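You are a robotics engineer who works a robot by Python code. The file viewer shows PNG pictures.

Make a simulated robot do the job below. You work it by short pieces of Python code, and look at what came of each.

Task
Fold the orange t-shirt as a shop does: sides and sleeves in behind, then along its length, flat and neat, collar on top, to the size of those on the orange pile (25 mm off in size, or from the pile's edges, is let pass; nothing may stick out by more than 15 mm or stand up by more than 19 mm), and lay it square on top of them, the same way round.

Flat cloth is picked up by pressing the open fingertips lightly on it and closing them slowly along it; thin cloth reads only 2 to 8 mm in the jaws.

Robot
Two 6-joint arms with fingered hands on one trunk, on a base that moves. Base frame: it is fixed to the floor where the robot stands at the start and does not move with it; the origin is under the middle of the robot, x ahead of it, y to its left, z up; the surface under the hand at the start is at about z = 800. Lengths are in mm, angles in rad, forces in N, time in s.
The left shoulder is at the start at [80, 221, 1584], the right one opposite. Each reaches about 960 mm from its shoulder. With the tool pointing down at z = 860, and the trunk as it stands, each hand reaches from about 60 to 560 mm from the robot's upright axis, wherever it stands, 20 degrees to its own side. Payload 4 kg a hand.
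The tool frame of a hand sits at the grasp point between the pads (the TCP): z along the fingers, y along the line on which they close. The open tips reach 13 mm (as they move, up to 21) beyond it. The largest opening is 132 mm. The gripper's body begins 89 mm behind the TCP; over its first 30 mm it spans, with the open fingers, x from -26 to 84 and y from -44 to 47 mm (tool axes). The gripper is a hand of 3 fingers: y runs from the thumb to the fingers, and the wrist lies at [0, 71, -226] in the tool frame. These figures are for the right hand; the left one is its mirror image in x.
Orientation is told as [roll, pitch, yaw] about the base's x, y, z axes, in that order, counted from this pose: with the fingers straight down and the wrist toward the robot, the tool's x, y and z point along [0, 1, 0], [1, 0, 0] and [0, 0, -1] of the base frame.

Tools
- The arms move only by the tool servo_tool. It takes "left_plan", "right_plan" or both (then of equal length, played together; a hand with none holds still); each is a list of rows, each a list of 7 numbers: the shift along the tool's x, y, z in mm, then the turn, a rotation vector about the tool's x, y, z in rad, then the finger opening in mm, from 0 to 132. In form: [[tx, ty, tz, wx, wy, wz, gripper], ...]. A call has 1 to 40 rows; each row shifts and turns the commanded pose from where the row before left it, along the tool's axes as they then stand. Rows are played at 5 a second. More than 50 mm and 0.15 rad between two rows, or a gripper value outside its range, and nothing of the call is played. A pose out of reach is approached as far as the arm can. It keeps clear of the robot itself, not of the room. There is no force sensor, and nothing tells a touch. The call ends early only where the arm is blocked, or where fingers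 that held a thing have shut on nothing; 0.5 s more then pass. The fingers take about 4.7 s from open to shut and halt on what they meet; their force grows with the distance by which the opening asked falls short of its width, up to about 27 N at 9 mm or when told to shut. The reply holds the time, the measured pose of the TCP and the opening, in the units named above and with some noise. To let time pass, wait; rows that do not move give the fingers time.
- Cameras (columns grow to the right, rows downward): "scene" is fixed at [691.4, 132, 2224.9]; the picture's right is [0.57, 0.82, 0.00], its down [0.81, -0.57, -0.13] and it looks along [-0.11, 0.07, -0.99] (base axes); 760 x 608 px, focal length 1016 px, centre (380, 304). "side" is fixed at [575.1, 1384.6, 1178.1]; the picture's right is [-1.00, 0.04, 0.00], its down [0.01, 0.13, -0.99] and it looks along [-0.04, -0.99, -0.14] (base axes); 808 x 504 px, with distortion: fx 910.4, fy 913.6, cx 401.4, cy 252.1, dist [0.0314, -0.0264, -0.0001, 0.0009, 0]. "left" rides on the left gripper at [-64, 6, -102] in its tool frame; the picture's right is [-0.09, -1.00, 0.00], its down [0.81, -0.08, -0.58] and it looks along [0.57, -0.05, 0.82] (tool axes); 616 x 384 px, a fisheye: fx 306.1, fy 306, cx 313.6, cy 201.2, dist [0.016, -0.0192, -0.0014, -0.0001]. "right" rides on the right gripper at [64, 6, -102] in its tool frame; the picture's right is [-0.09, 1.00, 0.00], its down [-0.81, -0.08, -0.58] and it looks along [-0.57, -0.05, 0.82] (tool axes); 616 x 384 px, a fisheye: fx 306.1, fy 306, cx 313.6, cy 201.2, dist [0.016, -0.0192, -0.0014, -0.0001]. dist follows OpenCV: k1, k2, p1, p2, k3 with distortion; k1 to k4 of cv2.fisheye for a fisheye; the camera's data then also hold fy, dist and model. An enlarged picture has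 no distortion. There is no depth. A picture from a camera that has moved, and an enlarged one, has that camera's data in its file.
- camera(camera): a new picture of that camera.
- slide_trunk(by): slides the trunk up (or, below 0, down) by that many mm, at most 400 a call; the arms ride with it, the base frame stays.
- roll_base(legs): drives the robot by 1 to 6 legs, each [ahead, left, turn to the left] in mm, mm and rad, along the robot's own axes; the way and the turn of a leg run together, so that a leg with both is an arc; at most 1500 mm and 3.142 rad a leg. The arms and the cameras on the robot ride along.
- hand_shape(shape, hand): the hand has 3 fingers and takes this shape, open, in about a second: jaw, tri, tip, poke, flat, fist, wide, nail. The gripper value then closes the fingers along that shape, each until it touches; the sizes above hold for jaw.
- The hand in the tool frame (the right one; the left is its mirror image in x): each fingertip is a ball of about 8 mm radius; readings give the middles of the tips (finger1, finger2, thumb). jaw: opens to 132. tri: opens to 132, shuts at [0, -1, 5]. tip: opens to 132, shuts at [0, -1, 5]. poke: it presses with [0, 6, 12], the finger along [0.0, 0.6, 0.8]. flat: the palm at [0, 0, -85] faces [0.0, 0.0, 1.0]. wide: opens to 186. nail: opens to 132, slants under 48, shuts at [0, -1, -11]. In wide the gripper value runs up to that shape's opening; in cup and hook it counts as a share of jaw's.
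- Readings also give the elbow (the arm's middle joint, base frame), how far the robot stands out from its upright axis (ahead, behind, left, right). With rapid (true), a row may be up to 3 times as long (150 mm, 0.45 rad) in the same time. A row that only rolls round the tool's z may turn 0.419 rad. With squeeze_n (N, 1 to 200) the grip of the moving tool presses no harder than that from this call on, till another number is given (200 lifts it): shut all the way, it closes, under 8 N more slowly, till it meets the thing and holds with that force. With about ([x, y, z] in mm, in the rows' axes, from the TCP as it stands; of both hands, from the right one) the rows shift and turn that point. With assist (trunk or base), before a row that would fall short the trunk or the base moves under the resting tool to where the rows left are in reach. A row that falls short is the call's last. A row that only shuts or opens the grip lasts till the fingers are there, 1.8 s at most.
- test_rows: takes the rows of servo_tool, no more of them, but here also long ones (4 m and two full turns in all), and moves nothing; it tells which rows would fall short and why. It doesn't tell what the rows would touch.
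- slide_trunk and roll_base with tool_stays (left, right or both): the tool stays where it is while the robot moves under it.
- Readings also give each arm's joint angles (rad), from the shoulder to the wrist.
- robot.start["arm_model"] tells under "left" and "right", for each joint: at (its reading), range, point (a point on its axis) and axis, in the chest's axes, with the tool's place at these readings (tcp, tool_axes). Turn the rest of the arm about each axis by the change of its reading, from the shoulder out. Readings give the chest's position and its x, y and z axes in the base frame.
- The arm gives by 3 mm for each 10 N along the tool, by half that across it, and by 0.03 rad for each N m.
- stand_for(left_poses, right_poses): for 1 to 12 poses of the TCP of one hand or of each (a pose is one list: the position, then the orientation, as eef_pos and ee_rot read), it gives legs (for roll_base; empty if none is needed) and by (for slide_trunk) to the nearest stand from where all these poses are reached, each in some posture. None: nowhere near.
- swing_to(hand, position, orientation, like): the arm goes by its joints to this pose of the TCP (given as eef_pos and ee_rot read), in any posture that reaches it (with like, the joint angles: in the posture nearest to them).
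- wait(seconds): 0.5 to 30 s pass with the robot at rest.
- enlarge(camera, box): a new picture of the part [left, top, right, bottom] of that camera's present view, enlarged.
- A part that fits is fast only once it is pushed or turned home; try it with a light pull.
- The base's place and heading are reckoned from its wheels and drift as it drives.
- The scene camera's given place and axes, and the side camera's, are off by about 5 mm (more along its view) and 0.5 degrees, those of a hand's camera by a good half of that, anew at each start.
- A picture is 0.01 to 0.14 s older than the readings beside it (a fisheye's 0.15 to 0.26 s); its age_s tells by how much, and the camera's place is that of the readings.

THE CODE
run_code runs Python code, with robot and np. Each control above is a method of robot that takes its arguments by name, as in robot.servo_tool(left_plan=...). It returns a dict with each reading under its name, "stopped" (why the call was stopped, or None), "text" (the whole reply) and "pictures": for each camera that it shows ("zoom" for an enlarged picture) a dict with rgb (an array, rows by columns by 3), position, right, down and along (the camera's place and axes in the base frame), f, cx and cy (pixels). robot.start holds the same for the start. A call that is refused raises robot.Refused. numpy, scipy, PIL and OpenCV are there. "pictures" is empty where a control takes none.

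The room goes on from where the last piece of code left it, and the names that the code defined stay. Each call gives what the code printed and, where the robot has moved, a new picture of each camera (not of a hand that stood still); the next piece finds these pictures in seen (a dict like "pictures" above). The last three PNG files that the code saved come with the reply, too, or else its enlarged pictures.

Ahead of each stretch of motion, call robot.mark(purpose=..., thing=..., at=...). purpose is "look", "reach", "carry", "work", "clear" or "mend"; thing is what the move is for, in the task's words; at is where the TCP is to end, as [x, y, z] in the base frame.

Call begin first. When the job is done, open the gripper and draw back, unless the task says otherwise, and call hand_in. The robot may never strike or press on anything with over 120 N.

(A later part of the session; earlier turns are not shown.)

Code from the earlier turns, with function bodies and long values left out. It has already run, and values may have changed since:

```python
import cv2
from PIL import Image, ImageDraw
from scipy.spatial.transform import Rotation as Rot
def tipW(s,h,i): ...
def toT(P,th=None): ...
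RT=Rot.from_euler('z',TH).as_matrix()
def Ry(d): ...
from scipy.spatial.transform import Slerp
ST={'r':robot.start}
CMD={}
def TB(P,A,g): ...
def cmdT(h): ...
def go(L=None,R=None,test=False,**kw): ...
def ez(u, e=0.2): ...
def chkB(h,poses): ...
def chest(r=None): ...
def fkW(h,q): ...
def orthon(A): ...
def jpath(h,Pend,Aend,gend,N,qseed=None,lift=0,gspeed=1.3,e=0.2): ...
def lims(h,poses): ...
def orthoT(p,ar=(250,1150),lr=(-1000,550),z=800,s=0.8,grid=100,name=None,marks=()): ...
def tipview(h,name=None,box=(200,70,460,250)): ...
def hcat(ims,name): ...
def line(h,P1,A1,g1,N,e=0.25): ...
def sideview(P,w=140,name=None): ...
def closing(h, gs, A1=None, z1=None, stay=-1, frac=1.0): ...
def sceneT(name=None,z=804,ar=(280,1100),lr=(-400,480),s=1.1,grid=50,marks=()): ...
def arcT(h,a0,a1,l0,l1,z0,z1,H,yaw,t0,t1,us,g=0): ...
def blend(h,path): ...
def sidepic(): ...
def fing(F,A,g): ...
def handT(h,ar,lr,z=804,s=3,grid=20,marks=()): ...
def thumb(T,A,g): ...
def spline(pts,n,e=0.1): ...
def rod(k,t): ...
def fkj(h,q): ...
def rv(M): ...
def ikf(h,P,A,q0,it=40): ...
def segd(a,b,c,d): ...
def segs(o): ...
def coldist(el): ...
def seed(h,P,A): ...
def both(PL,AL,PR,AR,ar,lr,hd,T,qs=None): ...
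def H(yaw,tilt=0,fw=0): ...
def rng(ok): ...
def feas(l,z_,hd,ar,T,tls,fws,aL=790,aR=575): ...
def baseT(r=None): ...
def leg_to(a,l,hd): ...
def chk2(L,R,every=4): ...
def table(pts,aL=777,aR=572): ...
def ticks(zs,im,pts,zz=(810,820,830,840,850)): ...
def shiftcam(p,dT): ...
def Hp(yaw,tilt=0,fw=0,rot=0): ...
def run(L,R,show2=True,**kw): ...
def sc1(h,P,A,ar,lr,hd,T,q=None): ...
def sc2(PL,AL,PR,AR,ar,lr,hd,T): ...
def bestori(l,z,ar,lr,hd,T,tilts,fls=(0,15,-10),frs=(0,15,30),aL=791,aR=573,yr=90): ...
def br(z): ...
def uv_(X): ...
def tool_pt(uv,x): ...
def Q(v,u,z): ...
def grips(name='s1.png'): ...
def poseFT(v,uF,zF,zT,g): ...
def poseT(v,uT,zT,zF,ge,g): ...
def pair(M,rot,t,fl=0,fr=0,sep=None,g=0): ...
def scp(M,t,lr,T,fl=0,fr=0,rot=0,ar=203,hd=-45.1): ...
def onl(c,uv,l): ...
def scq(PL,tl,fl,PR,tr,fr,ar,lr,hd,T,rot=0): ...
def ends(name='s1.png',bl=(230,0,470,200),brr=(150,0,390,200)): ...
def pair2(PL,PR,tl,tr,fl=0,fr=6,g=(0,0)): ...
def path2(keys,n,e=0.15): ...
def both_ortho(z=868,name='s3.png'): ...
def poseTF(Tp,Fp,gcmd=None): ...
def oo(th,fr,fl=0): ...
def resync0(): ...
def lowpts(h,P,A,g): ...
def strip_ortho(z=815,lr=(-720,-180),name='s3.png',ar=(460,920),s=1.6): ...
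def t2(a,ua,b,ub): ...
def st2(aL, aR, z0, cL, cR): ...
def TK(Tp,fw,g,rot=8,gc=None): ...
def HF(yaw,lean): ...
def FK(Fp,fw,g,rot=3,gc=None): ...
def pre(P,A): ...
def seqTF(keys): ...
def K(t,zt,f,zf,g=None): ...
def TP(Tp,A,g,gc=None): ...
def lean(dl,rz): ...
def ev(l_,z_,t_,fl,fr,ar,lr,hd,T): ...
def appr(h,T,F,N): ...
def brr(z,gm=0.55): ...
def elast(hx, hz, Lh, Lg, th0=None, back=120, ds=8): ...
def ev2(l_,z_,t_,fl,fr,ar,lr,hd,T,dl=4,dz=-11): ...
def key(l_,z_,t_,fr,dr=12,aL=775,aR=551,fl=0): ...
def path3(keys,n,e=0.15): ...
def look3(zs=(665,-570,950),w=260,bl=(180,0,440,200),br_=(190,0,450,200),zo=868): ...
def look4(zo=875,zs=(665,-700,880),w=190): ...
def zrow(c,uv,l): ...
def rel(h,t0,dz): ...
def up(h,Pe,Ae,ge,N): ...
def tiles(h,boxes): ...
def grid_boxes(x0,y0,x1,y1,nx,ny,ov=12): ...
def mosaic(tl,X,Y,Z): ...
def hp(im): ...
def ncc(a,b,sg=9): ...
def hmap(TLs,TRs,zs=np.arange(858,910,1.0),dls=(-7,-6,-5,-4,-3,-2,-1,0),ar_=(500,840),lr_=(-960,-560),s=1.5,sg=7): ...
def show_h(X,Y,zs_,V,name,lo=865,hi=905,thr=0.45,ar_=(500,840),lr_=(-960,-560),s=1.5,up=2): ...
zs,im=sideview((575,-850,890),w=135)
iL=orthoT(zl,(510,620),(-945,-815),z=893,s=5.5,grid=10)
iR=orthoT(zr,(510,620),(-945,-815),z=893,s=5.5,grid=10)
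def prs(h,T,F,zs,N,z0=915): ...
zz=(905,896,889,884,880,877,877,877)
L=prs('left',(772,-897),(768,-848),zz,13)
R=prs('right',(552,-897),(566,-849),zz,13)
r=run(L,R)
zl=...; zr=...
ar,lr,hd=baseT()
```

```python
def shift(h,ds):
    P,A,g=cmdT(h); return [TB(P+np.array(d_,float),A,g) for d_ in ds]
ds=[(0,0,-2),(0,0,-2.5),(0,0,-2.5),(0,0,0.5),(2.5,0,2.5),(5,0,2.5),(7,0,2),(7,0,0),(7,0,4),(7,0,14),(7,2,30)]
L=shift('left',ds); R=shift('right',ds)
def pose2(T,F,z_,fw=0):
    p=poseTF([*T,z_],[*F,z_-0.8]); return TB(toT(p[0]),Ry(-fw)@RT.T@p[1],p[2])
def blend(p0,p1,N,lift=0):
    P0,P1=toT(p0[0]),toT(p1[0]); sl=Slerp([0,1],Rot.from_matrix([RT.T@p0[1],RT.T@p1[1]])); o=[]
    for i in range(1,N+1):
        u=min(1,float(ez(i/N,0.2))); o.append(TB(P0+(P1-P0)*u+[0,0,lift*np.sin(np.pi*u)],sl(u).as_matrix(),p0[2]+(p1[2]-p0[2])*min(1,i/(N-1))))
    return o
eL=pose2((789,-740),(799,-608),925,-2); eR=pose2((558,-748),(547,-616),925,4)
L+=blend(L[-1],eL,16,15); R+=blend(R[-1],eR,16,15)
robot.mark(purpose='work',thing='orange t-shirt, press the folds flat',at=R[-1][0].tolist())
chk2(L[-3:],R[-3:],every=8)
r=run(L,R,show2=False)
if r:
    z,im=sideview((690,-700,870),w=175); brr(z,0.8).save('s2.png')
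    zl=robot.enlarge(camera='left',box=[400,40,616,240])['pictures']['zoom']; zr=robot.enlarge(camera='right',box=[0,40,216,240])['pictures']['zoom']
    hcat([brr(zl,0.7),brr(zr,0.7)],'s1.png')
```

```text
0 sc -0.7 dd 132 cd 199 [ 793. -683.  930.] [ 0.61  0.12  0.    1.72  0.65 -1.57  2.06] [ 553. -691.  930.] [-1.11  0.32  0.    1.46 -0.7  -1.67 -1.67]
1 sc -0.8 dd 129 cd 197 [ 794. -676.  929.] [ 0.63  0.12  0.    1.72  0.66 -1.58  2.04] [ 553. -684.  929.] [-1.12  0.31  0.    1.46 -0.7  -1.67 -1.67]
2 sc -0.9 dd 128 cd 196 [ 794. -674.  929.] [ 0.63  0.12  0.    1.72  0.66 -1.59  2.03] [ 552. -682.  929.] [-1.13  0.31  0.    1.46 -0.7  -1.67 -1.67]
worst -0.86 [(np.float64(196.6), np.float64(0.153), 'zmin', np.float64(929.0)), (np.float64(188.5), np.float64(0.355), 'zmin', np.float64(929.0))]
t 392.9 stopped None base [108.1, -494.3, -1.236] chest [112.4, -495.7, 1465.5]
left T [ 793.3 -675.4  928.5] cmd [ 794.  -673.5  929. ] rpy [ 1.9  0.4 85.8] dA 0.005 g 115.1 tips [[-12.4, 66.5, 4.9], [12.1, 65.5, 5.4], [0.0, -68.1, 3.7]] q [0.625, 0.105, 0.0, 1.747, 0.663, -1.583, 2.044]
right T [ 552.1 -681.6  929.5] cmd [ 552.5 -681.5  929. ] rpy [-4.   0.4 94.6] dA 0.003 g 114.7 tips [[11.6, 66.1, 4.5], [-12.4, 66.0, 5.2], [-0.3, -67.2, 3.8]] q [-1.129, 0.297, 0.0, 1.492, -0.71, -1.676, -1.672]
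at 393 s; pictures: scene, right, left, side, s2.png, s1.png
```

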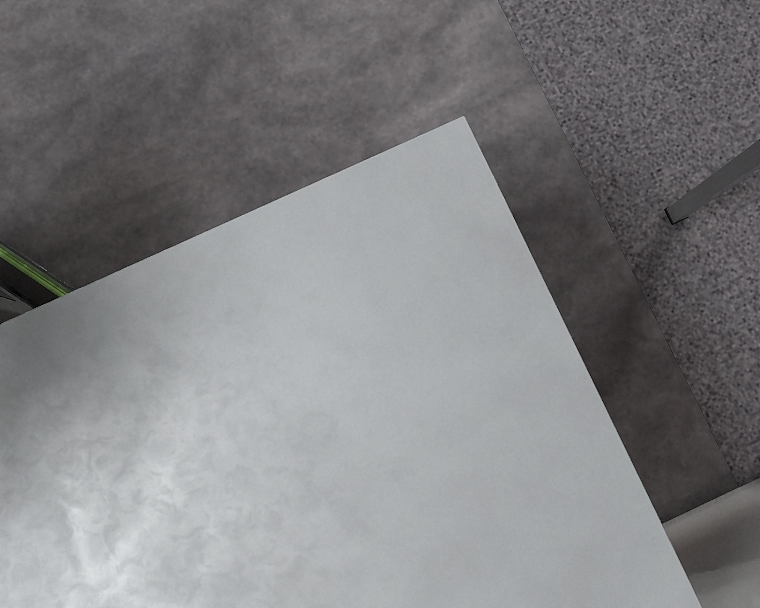

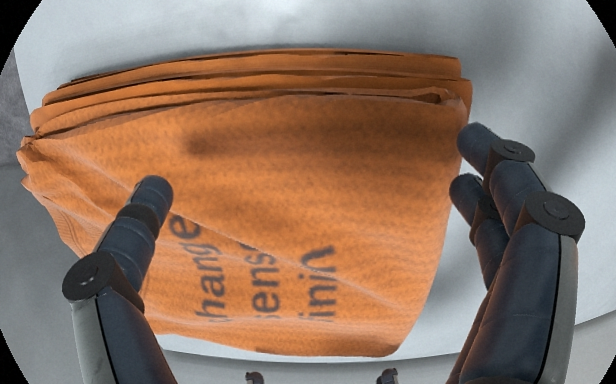

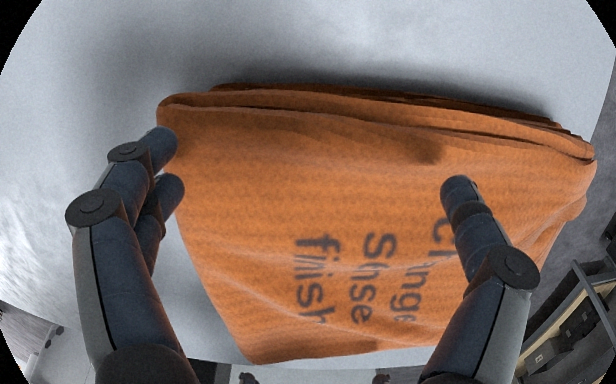

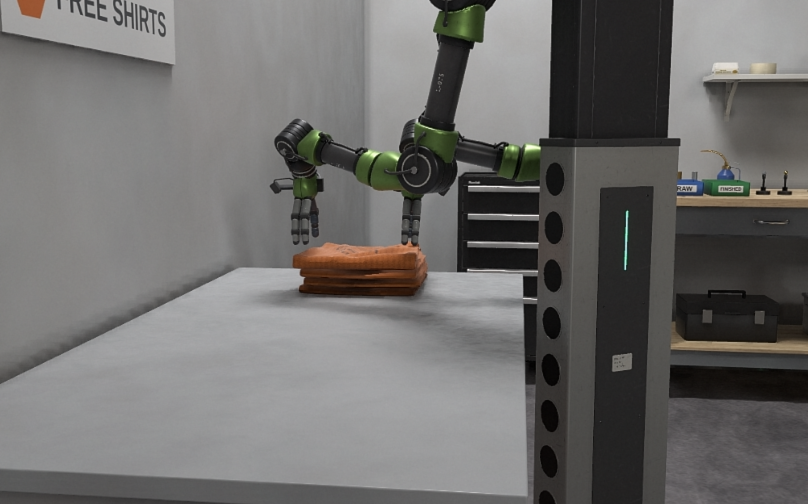

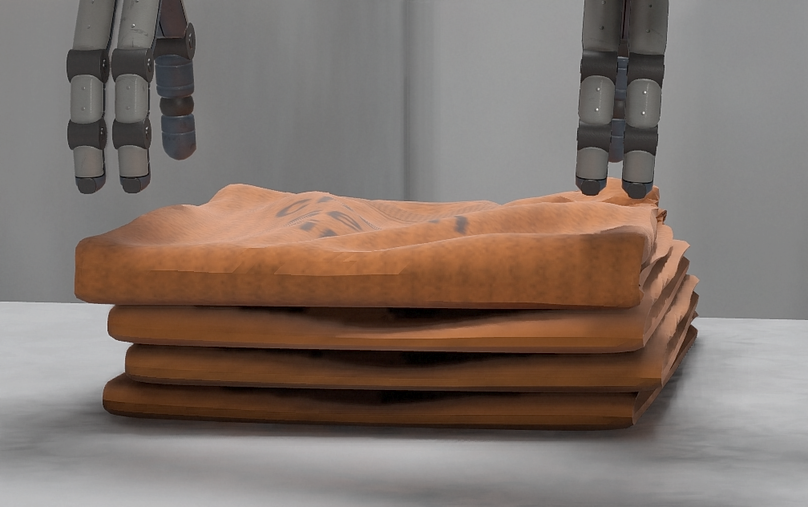

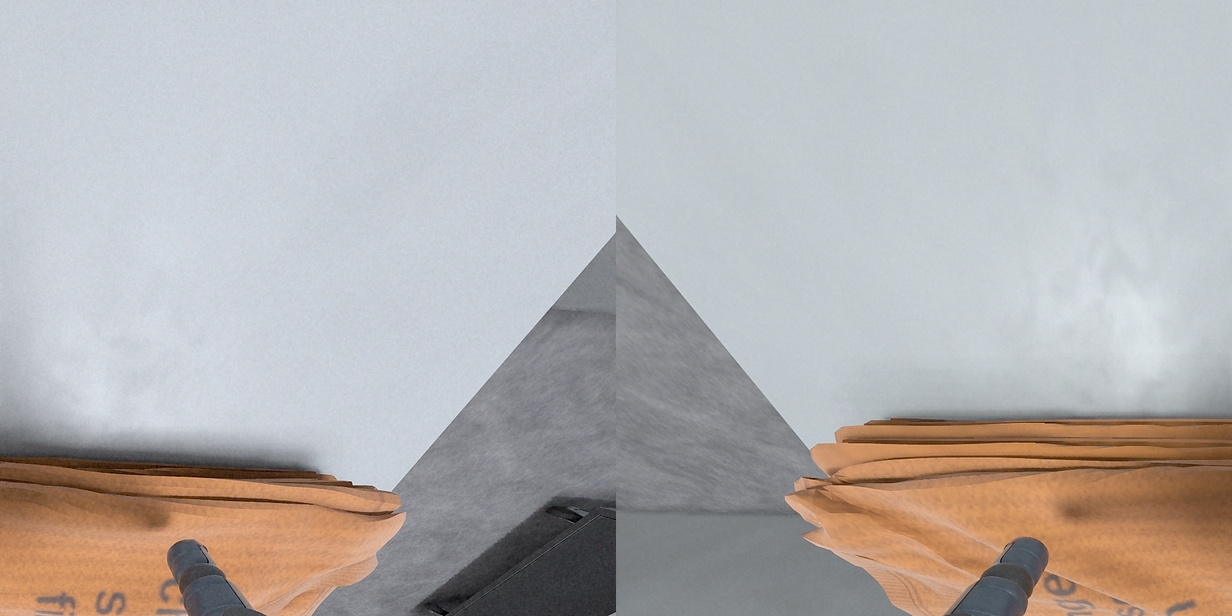

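```python
dz=[(0,0,-8),(0,0,-18),(0,0,-27),(0,0,-34),(0,0,-40),(0,0,-45),(0,0,-48),(0,0,-50),(0,0,-50),(0,0,-50)]
L=shift('left',[(d_[0]-5*float(np.clip((-d_[2]-24)/26,0,1)),0,d_[2]) for d_ in dz]); R=shift('right',dz)
robot.mark(purpose='work',thing='orange t-shirt, press the folds flat',at=R[-1][0].tolist())
r=run(L,R,show2=False)
if r:
    z,im=sideview((690,-700,870),w=175); brr(z,0.8).save('s2.png')
    for h in ('left','right'): print([toT(tipW(ST['r'],h,i)).round(1) for i in range(3)])
```

```text
t 395.0 stopped None base [108.1, -494.3, -1.236] chest [111.3, -495.1, 1465.6]
left T [ 788.3 -675.7  881.2] cmd [ 789.  -673.5  879. ] rpy [ 1.8  0.5 85.8] dA 0.008 g 115.1 tips [[-12.4, 66.5, 4.9], [11.8, 65.7, 5.3], [0.0, -68.1, 3.7]] q [0.62, 0.08, 0.0, 1.635, 0.667, -1.473, 1.962]
right T [ 552.4 -681.6  880.9] cmd [ 552.5 -681.5  879. ] rpy [-4.1  0.3 94.7] dA 0.003 g 116.2 tips [[11.6, 66.1, 4.5], [-12.4, 66.0, 5.2], [-0.3, -67.2, 3.8]] q [-1.127, 0.295, 0.0, 1.353, -0.703, -1.567, -1.581]
[array([ 805.4, -610.4,  875.3]), array([ 781.2, -609.4,  875.7]), array([ 783.2, -743.7,  878.1])]
[array([ 535.8, -616.7,  875.2]), array([ 559.7, -614.8,  876.3]), array([ 558.4, -748.5,  877.5])]
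at 395 s; pictures: scene, right, left, side, s2.png
```

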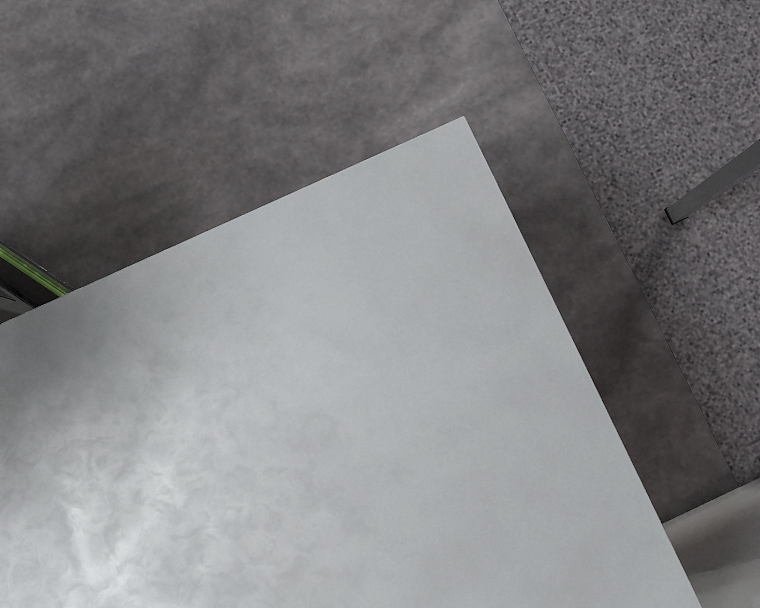

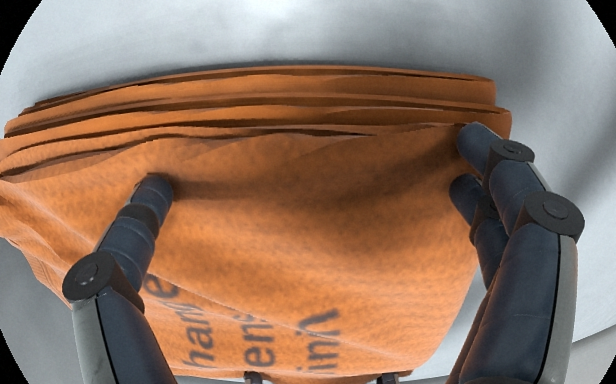

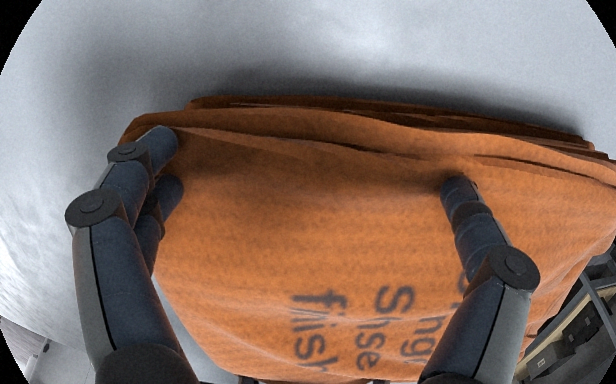

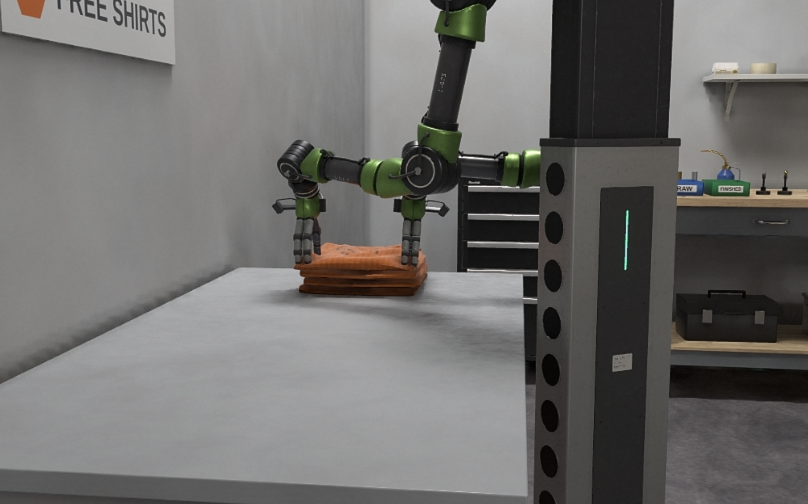

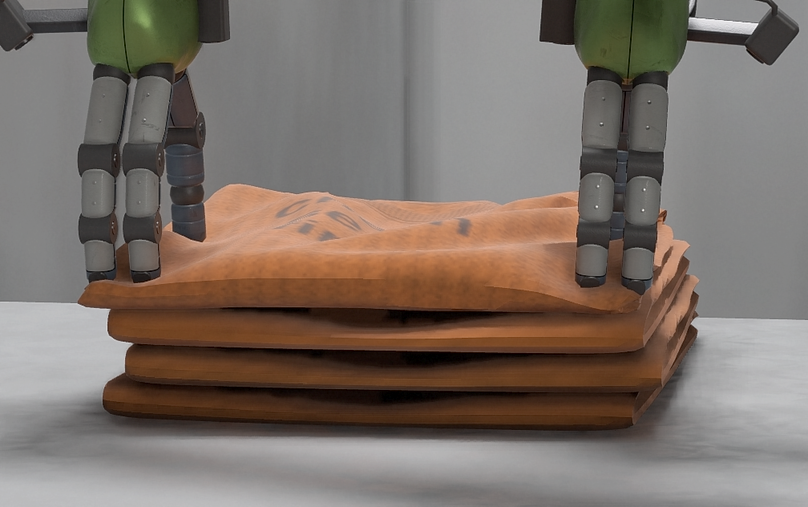

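```python
def up2(h,Pe,Ae,ge,N):
    P,A,g=cmdT(h); pts=spline([P,P+[0,0,25],(P+np.array(Pe))/2+[0,10,10],Pe],N,e=0.25); sl=Slerp([0,1],Rot.from_matrix([A,Ae]))
    return [TB(p,sl(float(np.clip((i-2)/(N-3),0,1))).as_matrix(),g+(ge-g)*float(np.clip((i-2)/(N-3),0,1))) for i,p in enumerate(pts)]
L=up2('left',(785,-752,1035),H(90,0,0),132,11); R=up2('right',(545,-752,1035),H(90,0,6),132,11)
robot.mark(purpose='clear',thing='orange t-shirt',at=R[-1][0].tolist())
r=run(L,R,show2=False)
if r:
    z,im=sideview((690,-700,870),w=175); brr(z,0.8).save('s2.png'); zside=z
    TLs=tiles('left',grid_boxes(125,40,495,300,3,2)); TRs=tiles('right',grid_boxes(125,20,495,280,3,2))
    def mos2(z0,name,s=2.1,ar_=(490,850),lr_=(-960,-560)):
        Y,X=np.meshgrid(lr_[1]-np.arange(int((lr_[1]-lr_[0])*s))/s, ar_[1]-np.arange(int((ar_[1]-ar_[0])*s))/s); ims=[]
        for tl in (TLs,TRs):
            im=Image.fromarray(mosaic(tl,X,Y,np.full_like(X,z0)).astype(np.uint8)); d=ImageDraw.Draw(im,'RGBA')
            for a_ in range(500,850,20): d.line([(0,(ar_[1]-a_)*s),(im.width,(ar_[1]-a_)*s)],fill=(0,255,255,45)); d.text((2,(ar_[1]-a_)*s),str(a_),fill=(0,60,255,255))
            for l_ in range(-560,-960,-20): d.line([((lr_[1]-l_)*s,0),((lr_[1]-l_)*s,im.height)],fill=(0,255,255,45)); d.text(((lr_[1]-l_)*s+2,2),str(l_),fill=(0,60,255,255))
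            ims.append(im)
        hcat(ims,name)
    mos2(880,'s1.png'); print(toT(TLs[0]['position']),toT(TRs[0]['position']))
```

```text
t 397.7 stopped None base [108.1, -494.3, -1.236] chest [112.2, -496.2, 1465.5]
left T [ 784.2 -754.3 1035.2] cmd [ 785. -752. 1035.] rpy [-0.2  0.  89.8] dA 0.005 g 130.2 tips [[-11.6, 73.6, 4.9], [12.7, 74.1, 4.8], [0.8, -74.7, 4.2]] q [0.438, 0.244, 0.0, 1.894, 0.553, -1.665, 2.375]
right T [ 544.7 -752.3 1035.2] cmd [ 545. -752. 1035.] rpy [-6.2 -0.2 89.9] dA 0.005 g 130.2 tips [[11.8, 74.2, 4.8], [-12.4, 74.2, 4.7], [0.2, -74.9, 3.9]] q [-0.983, 0.342, 0.0, 1.745, -0.716, -1.836, -1.888]
[ 848.5218 -747.989  1138.    ] [ 469.922  -746.6622 1129.1   ]
at 398 s; pictures: scene, right, left, side, s2.png, s1.png
```

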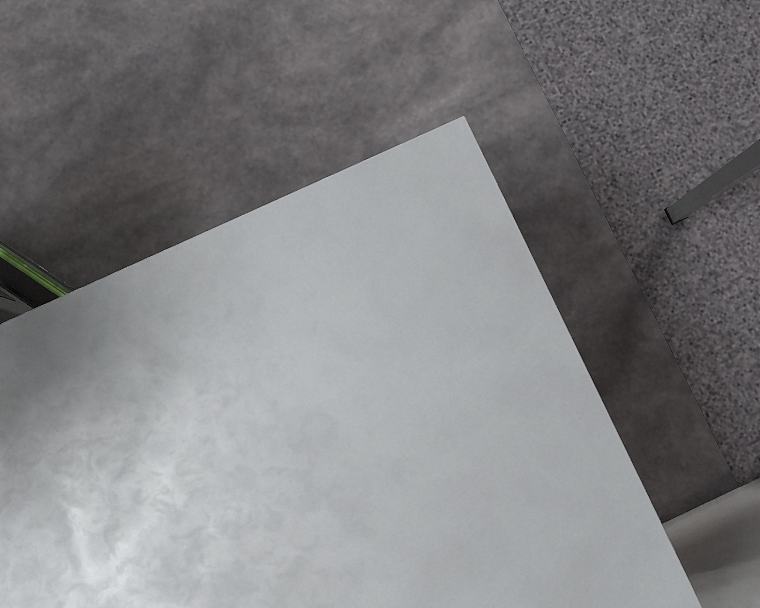

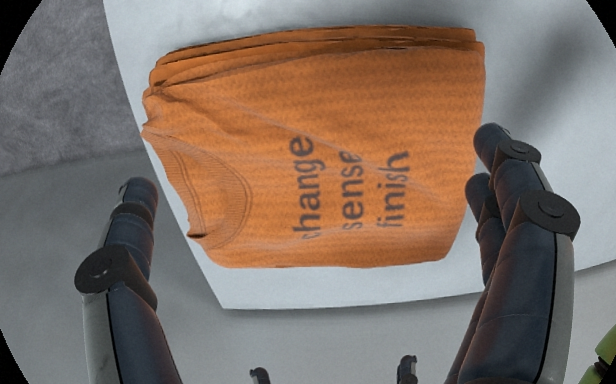

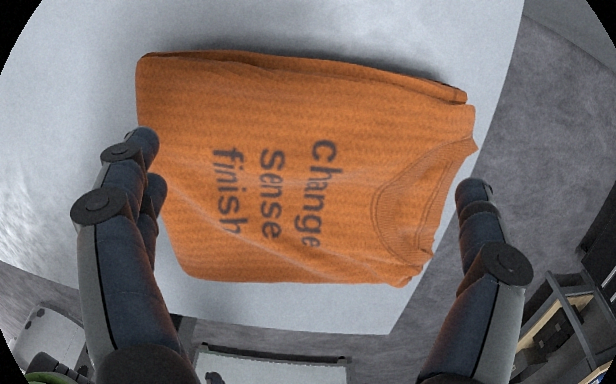

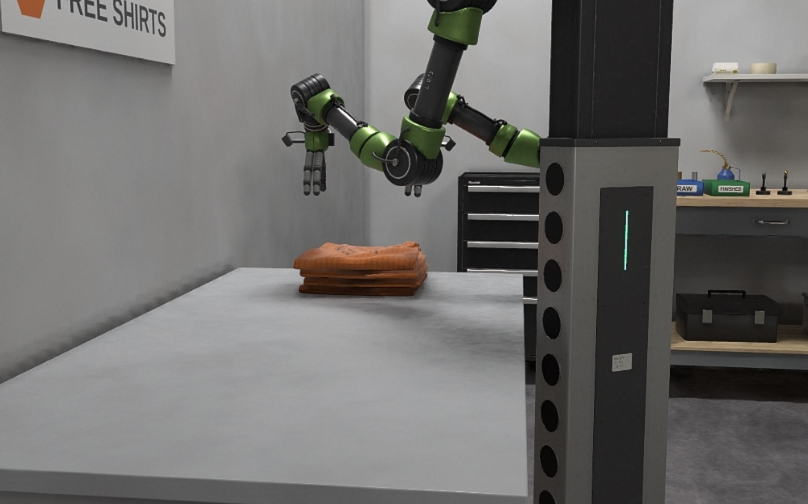

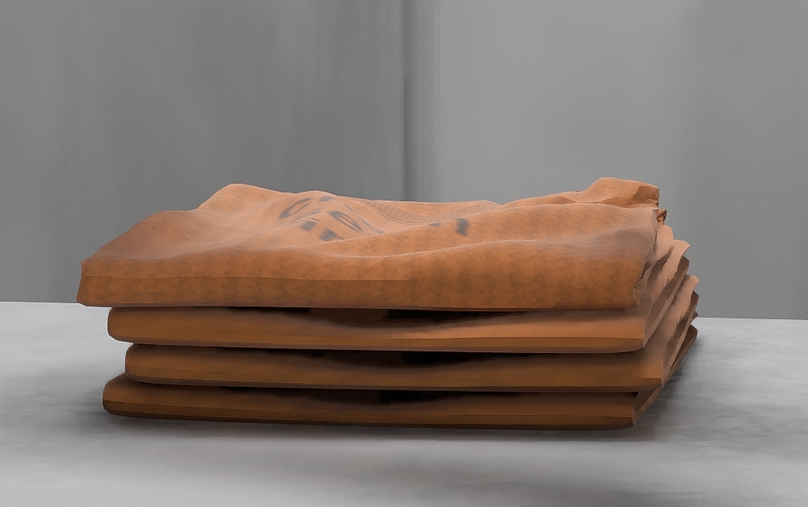

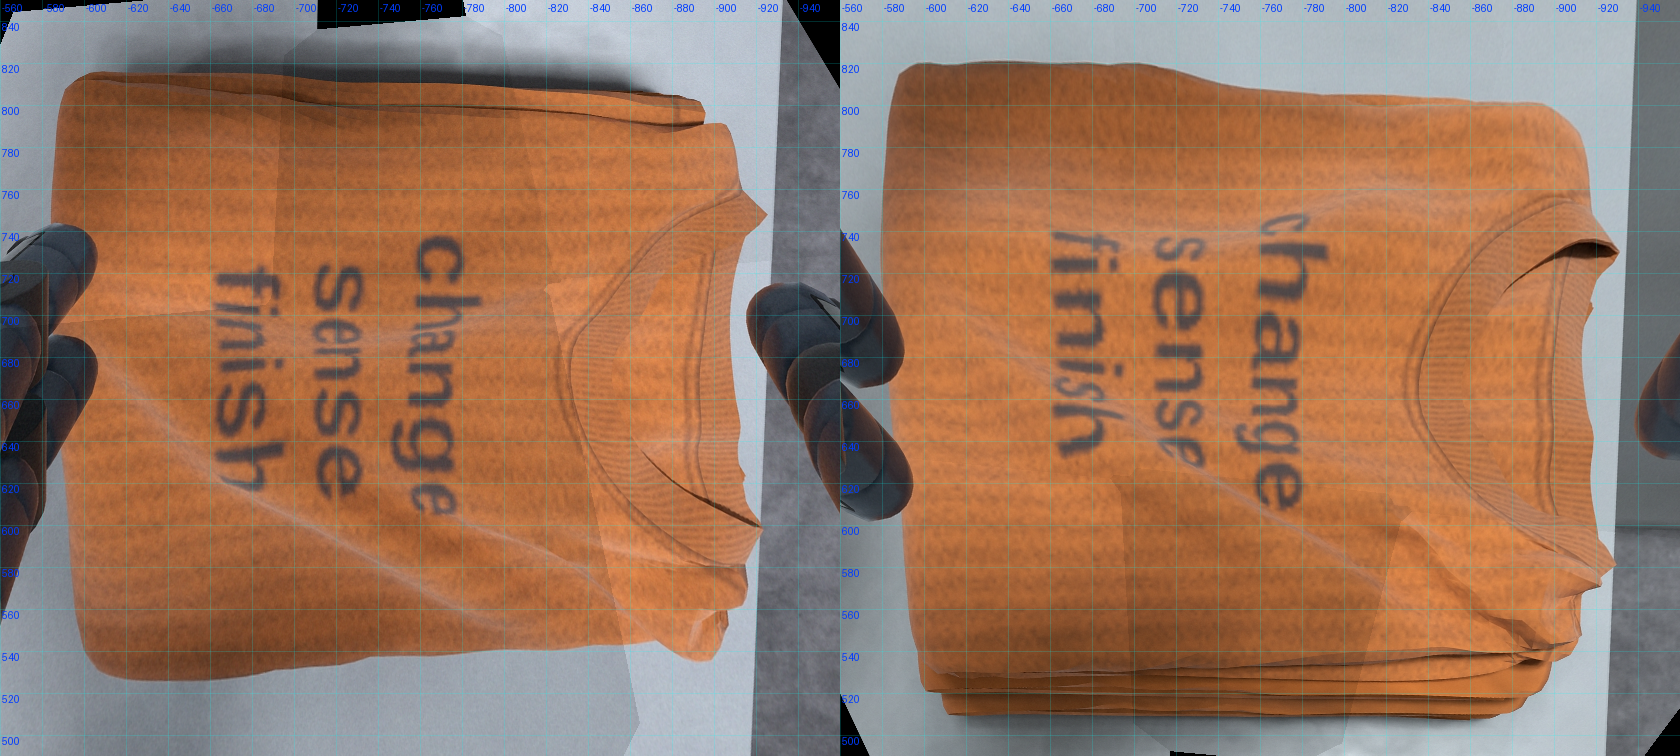

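```python
for nm,uv,l_ in (('near shoulder',(612,178),-895),('near sh. edge',(655,186),-890),('far shoulder',(236,184),-865),('wrinkle',(590,204),-780),('far side',(175,211),-690),('fold near top',(600,232),-640),('fold mid top',(380,257),-600),('pile top at fold',(160,308),-595),('table',(360,424),-590)):
    print(nm,onl(zside,uv,l_))
X,Y,zs_,V=hmap(TLs,TRs,zs=np.arange(864,900,1.0),dls=(0,1,2,3,4,5,6,7),sg=8)
bz=V.max(0); print([round(float(x[x>0].mean()),3) for x in bz])
Z,q=show_h(X,Y,zs_,V,'s1.png',lo=866,hi=898,thr=0.55); print(np.percentile(Z[q>0.6],[5,25,50,75,95,99]))
zr=robot.enlarge(camera='right',box=[125,55,230,160])['pictures']['zoom']; zl=robot.enlarge(camera='left',box=[345,215,450,320])['pictures']['zoom']
iL=orthoT(zl,(510,620),(-945,-815),z=888,s=5.5,grid=10); iR=orthoT(zr,(510,620),(-945,-815),z=888,s=5.5,grid=10); hcat([iL,iR],'s3.png')
zs,im=sideview((575,-850,890),w=135); brr(zs,0.7).save('s2.png')
```

```text
near shoulder [ 603.  -895.   888.3]
near sh. edge [ 577.8 -890.   884.8]
far shoulder [ 814.7 -865.   884.7]
wrinkle [ 601.4 -780.   887.9]
far side [ 810.7 -690.   891.5]
fold near top [ 578.9 -640.   891.5]
fold mid top [ 685.5 -600.   882. ]
pile top at fold [ 797.5 -595.   854.4]
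table [ 694.2 -590.   798.4]
[0.444, 0.449, 0.429, 0.412, 0.386, 0.379, 0.371, 0.381]
[867. 877. 884. 888. 895. 899.]
at 398 s; pictures: s1.png, s3.png, s2.png
```

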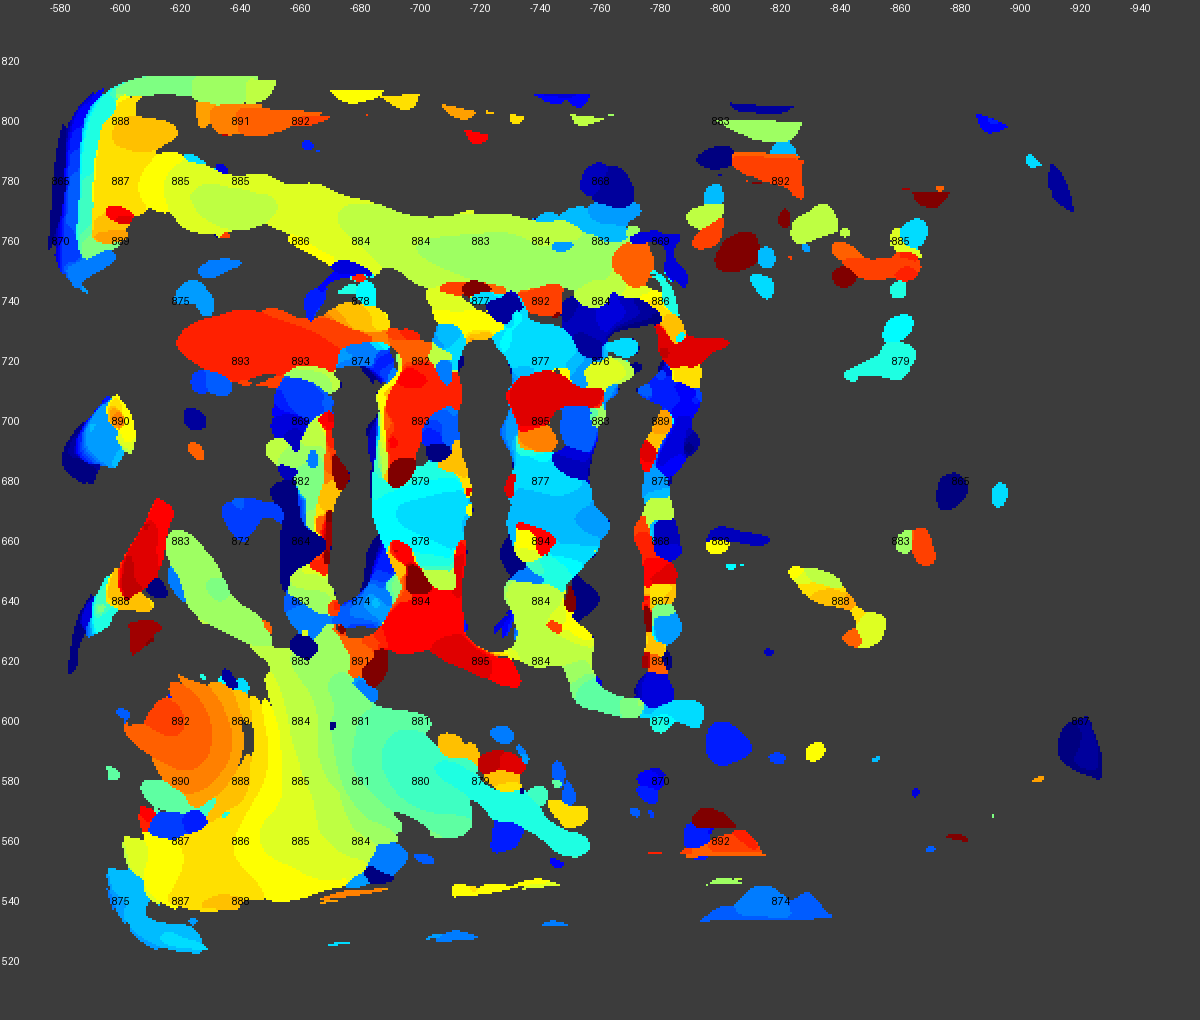

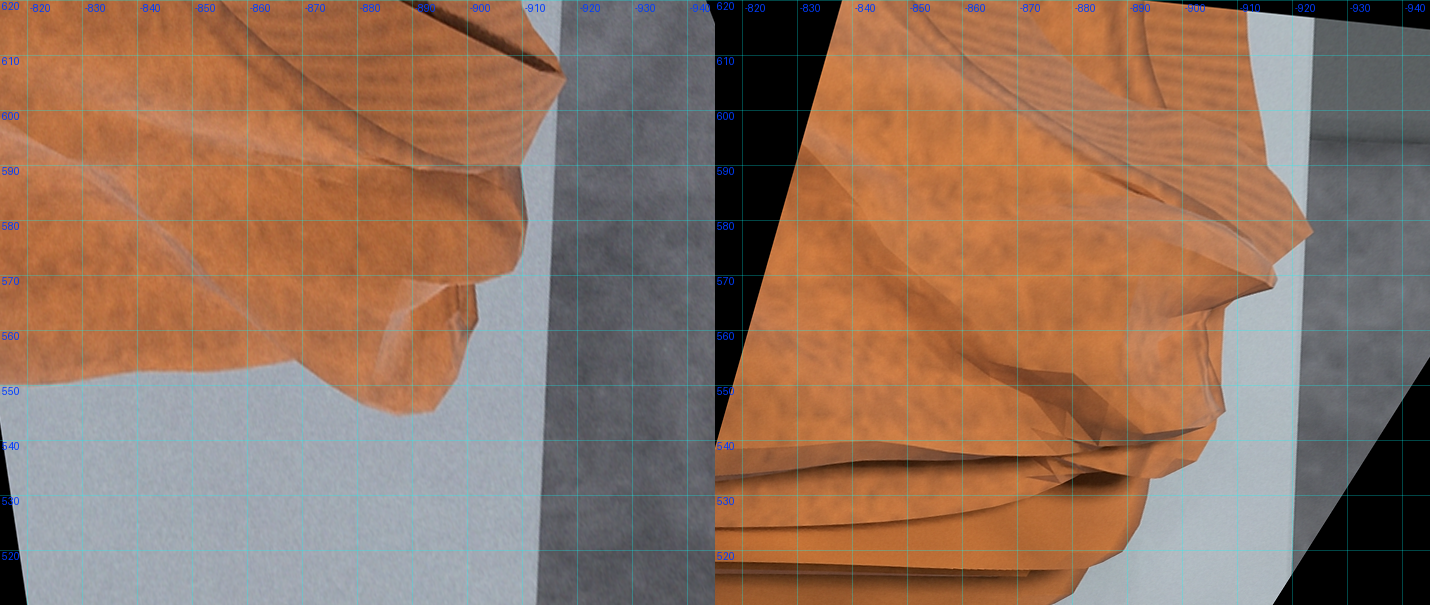

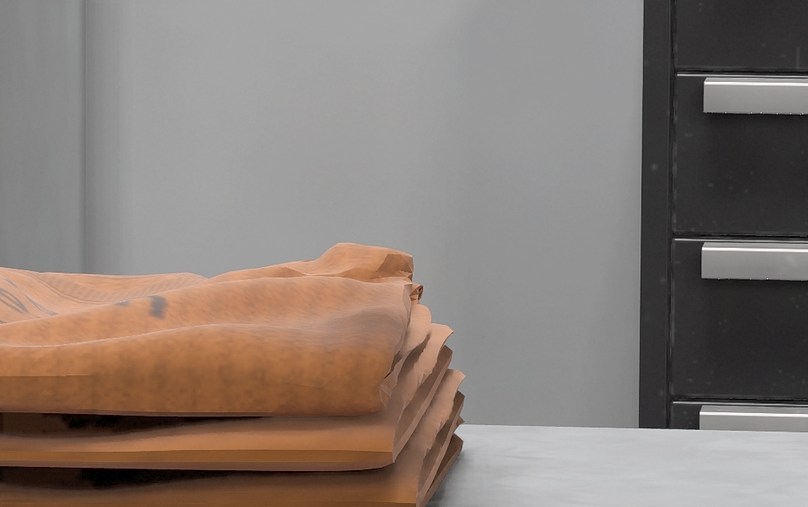

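```python
def hp2(im):
    g=np.log(im[...,0]+im[...,1]+10).astype(np.float32); g=cv2.GaussianBlur(g,(0,0),0.9)
    return g-cv2.GaussianBlur(g,(0,1),sigmaX=4,sigmaY=0.01) if False else g-cv2.sepFilter2D(g,-1,cv2.getGaussianKernel(25,4),np.array([1.0],np.float32))
def hmap2(TLs,TRs,zs=np.arange(862,900,1.0),dls=np.arange(-8,3.1,1),ar_=(500,840),lr_=(-960,-560),s=1.5,sg=7):
    Y,X=np.meshgrid(lr_[1]-np.arange(int((lr_[1]-lr_[0])*s))/s, ar_[1]-np.arange(int((ar_[1]-ar_[0])*s))/s); V=[]
    for z_ in zs:
        Z=np.full_like(X,z_); a=mosaic(TLs,X,Y,Z); b=mosaic(TRs,X,Y,Z)
        ok=((a[...,0]>a[...,2]*1.6)&(b[...,0]>b[...,2]*1.6)).astype(np.float32); ok=cv2.erode(ok,np.ones((5,9)))
        ha=np.clip(hp2(a),-0.025,0.025)*ok; hb=np.clip(hp2(b),-0.025,0.025); m=(cv2.GaussianBlur(ok,(0,0),sg)>0.4)
        V.append([ncc(ha,cv2.warpAffine(hb,np.float32([[1,0,dl*s],[0,1,0]]),hb.shape[::-1])*ok,sg)*m for dl in dls])
    return X,Y,zs,dls,np.array(V,np.float32)
def fitmap(X,Y,zs_,dls,V):
    C=V.max(0); q=C.max(0); dbest=dls[C.argmax(0)]; m=q>0.55
    A=np.stack([np.ones(m.sum()),Y[m]+750,X[m]-670],1); w=np.ones(m.sum())
    for _ in range(8): c=np.linalg.lstsq(A*w[:,None],dbest[m]*w,rcond=None)[0]; w=1/np.sqrt(0.3+(A@c-dbest[m])**2)
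    D=c[0]+c[1]*(Y+750)+c[2]*(X-670); print('dl fit',c.round(4))
    W=(np.abs(dls[:,None,None]-D[None])<=1.05).astype(np.float32); return V*W[None]
X,Y,zs_,dls,V=hmap2(TLs,TRs); V2=fitmap(X,Y,zs_,dls,V)
Z,q=show_h(X,Y,zs_,V2,'s1.png',lo=866,hi=896,thr=0.36); print(np.percentile(Z[q>0.42],[5,25,50,75,95,99]))
```

```text
Traceback (most recent call last):
  File "code210", line 18, in <module>
    X,Y,zs_,dls,V=hmap2(TLs,TRs); V2=fitmap(X,Y,zs_,dls,V)
                  ~~~~~^^^^^^^^^
  File "code210", line 9, in hmap2
    ha=np.clip(hp2(a),-0.025,0.025)*ok; hb=np.clip(hp2(b),-0.025,0.025); m=(cv2.GaussianBlur(ok,(0,0),sg)>0.4)
               ~~~^^^
  File "code210", line 3, in hp2
    return g-cv2.GaussianBlur(g,(0,1),sigmaX=4,sigmaY=0.01) if False else g-cv2.sepFilter2D(g,-1,cv2.getGaussianKernel(25,4),np.array([1.0],np.float32))
                                                                            ~~~~~~~~~~~~~~~^^^^^^^^^^^^^^^^^^^^^^^^^^^^^^^^^^^^^^^^^^^^^^^^^^^^^^^^^^^^^
cv2.error: OpenCV(4.12.0) /io/opencv/modules/imgproc/src/filter.dispatch.cpp:1581: error: (-215:Assertion failed) kernelX.type() == kernelY.type() && (kernelX.cols == 1 || kernelX.rows == 1) && (kernelY.cols == 1 || kernelY.rows == 1) in function 'sepFilter2D'
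at 398 s; pictures: none, as the robot has not moved
```

```python
def hp2(im):
    g=np.log(im[...,0]+im[...,1]+10).astype(np.float32); g=cv2.GaussianBlur(g,(0,0),0.9)
    return g-cv2.sepFilter2D(g,-1,cv2.getGaussianKernel(25,4),np.array([[1.0]]))
X,Y,zs_,dls,V=hmap2(TLs,TRs); V2=fitmap(X,Y,zs_,dls,V)
Z,q=show_h(X,Y,zs_,V2,'s1.png',lo=866,hi=896,thr=0.36); print(np.percentile(Z[q>0.42],[5,25,50,75,95,99]))
```

```text
dl fit [-1.5942  0.0307  0.0039]
[870. 878. 884. 887. 894. 896.]
at 398 s; pictures: s1.png
```

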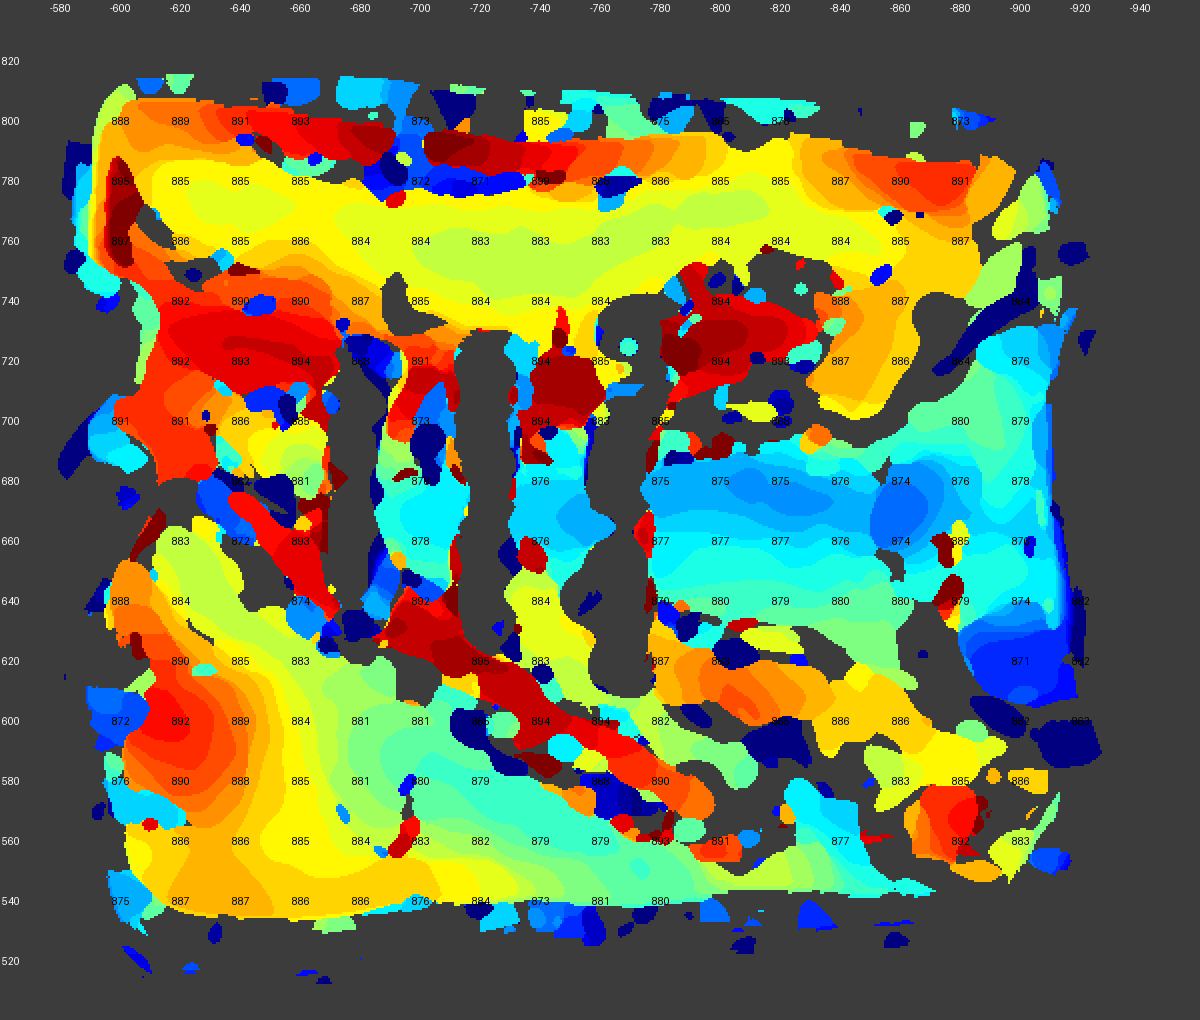

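```python
sL=pose2((768,-795),(768,-668),912,0); sR=pose2((556,-738),(566,-648),912,3)
L=blend(CMD['left'],sL,9); R=blend(CMD['right'],sR,9)
def rel_(p,ds): P=toT(p[0]); return [TB(P+np.array(d_,float),RT.T@p[1],p[2]) for d_ in ds]
zs1=(-11,-20,-26,-30,-31,-31,-31,-31,-31,-34,-36,-36,-28,-15,0)
us=(0,0,0,0,0.15,0.4,0.65,0.87,1,1,1,1,1,1,1)
L+=rel_(sL,[(8*u,0,z_+1) for u,z_ in zip(us,zs1)]); R+=rel_(sR,[(-9*u,4*u,z_-0.5) for u,z_ in zip(us,zs1)])
robot.mark(purpose='work',thing='orange t-shirt, smooth the chest',at=R[-1][0].tolist())
print(np.round(sc2(toT(L[-4][0]),RT.T@L[-4][1],toT(R[-4][0]),RT.T@R[-4][1],*baseT(),1465),1),np.round(sc2(toT(L[11][0]),RT.T@L[11][1],toT(R[11][0]),RT.T@R[11][1],*baseT(),1465),1))
go(L,R,test=True)
```

```text
[-2.4  6.8  3.4 90. ] [-2.5  6.6  3.3 88.7]
every row is in reach
left fingertips at the last pose, as now bent (base frame): [[659.0, -787.0, 912.0], [635.0, -783.0, 912.0], [621.0, -932.0, 913.0]]
right fingertips at the last pose, as now bent (base frame): [[432.0, -701.0, 910.0], [455.0, -708.0, 912.0], [402.0, -847.0, 911.0]]
at 398 s; pictures: scene, side
```

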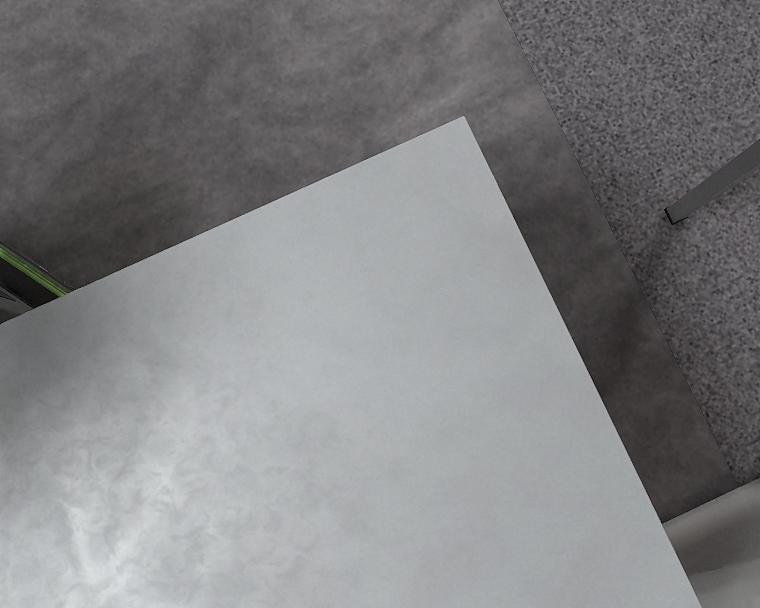

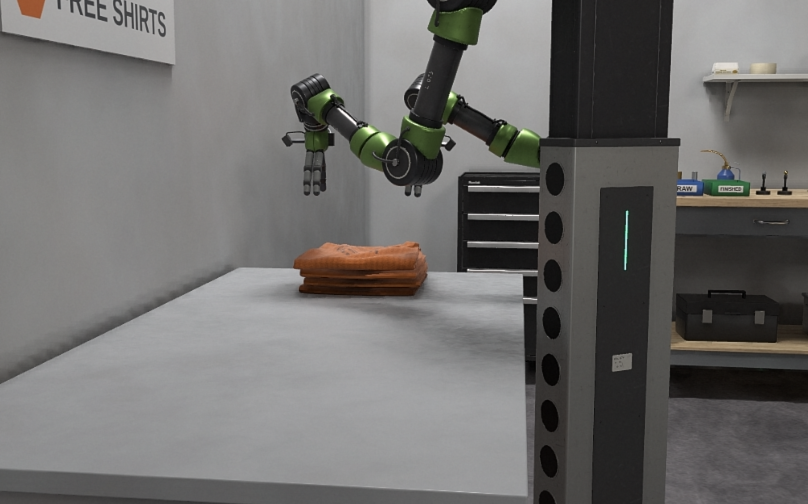

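```python
sL=pose2((768,-790),(772,-660),912,-4); sR=pose2((557,-752),(557,-668),912,9)
L=blend(CMD['left'],sL,9); R=blend(CMD['right'],sR,9)
L+=rel_(sL,[(8*u,0,z_+1) for u,z_ in zip(us,zs1)]); R+=rel_(sR,[(-9*u,4*u,z_-0.5) for u,z_ in zip(us,zs1)])
dds=[sc2(toT(a[0]),RT.T@a[1],toT(b[0]),RT.T@b[1],*baseT(),1465)[3] for a,b in zip(L,R)]; print(np.round(dds))
if min(dds)>112:
    r=run(L,R,show2=False)
    if r:
        z,im=sideview((690,-700,870),w=175); brr(z,0.8).save('s2.png'); zside=z
```

```text
[173. 168. 162. 155. 149. 143. 137. 132. 131. 130. 129. 129. 128. 129. 129. 130. 130. 130. 130. 130. 130. 130. 131. 133.]
t 403.1 stopped None base [108.1, -494.3, -1.236] chest [112.1, -495.9, 1465.5]
left T [ 777.1 -726.5  917.2] cmd [ 778.  -724.5  917. ] rpy [ 3.9  0.  88.2] dA 0.003 g 112.8 tips [[-11.8, 64.8, 4.8], [11.6, 64.6, 4.6], [-0.1, -66.2, 3.8]] q [0.503, 0.14, 0.0, 1.672, 0.625, -1.482, 2.168]
right T [ 547.8 -705.5  915.4] cmd [ 548.  -705.5  915.5] rpy [-9.1 -0.3 89.8] dA 0.006 g 67.0 tips [[11.5, 42.8, 4.7], [-11.4, 41.0, 5.5], [0.2, -42.4, 3.5]] q [-1.08, 0.241, 0.0, 1.525, -0.698, -1.614, -1.573]
at 403 s; pictures: scene, right, left, side, s2.png
```

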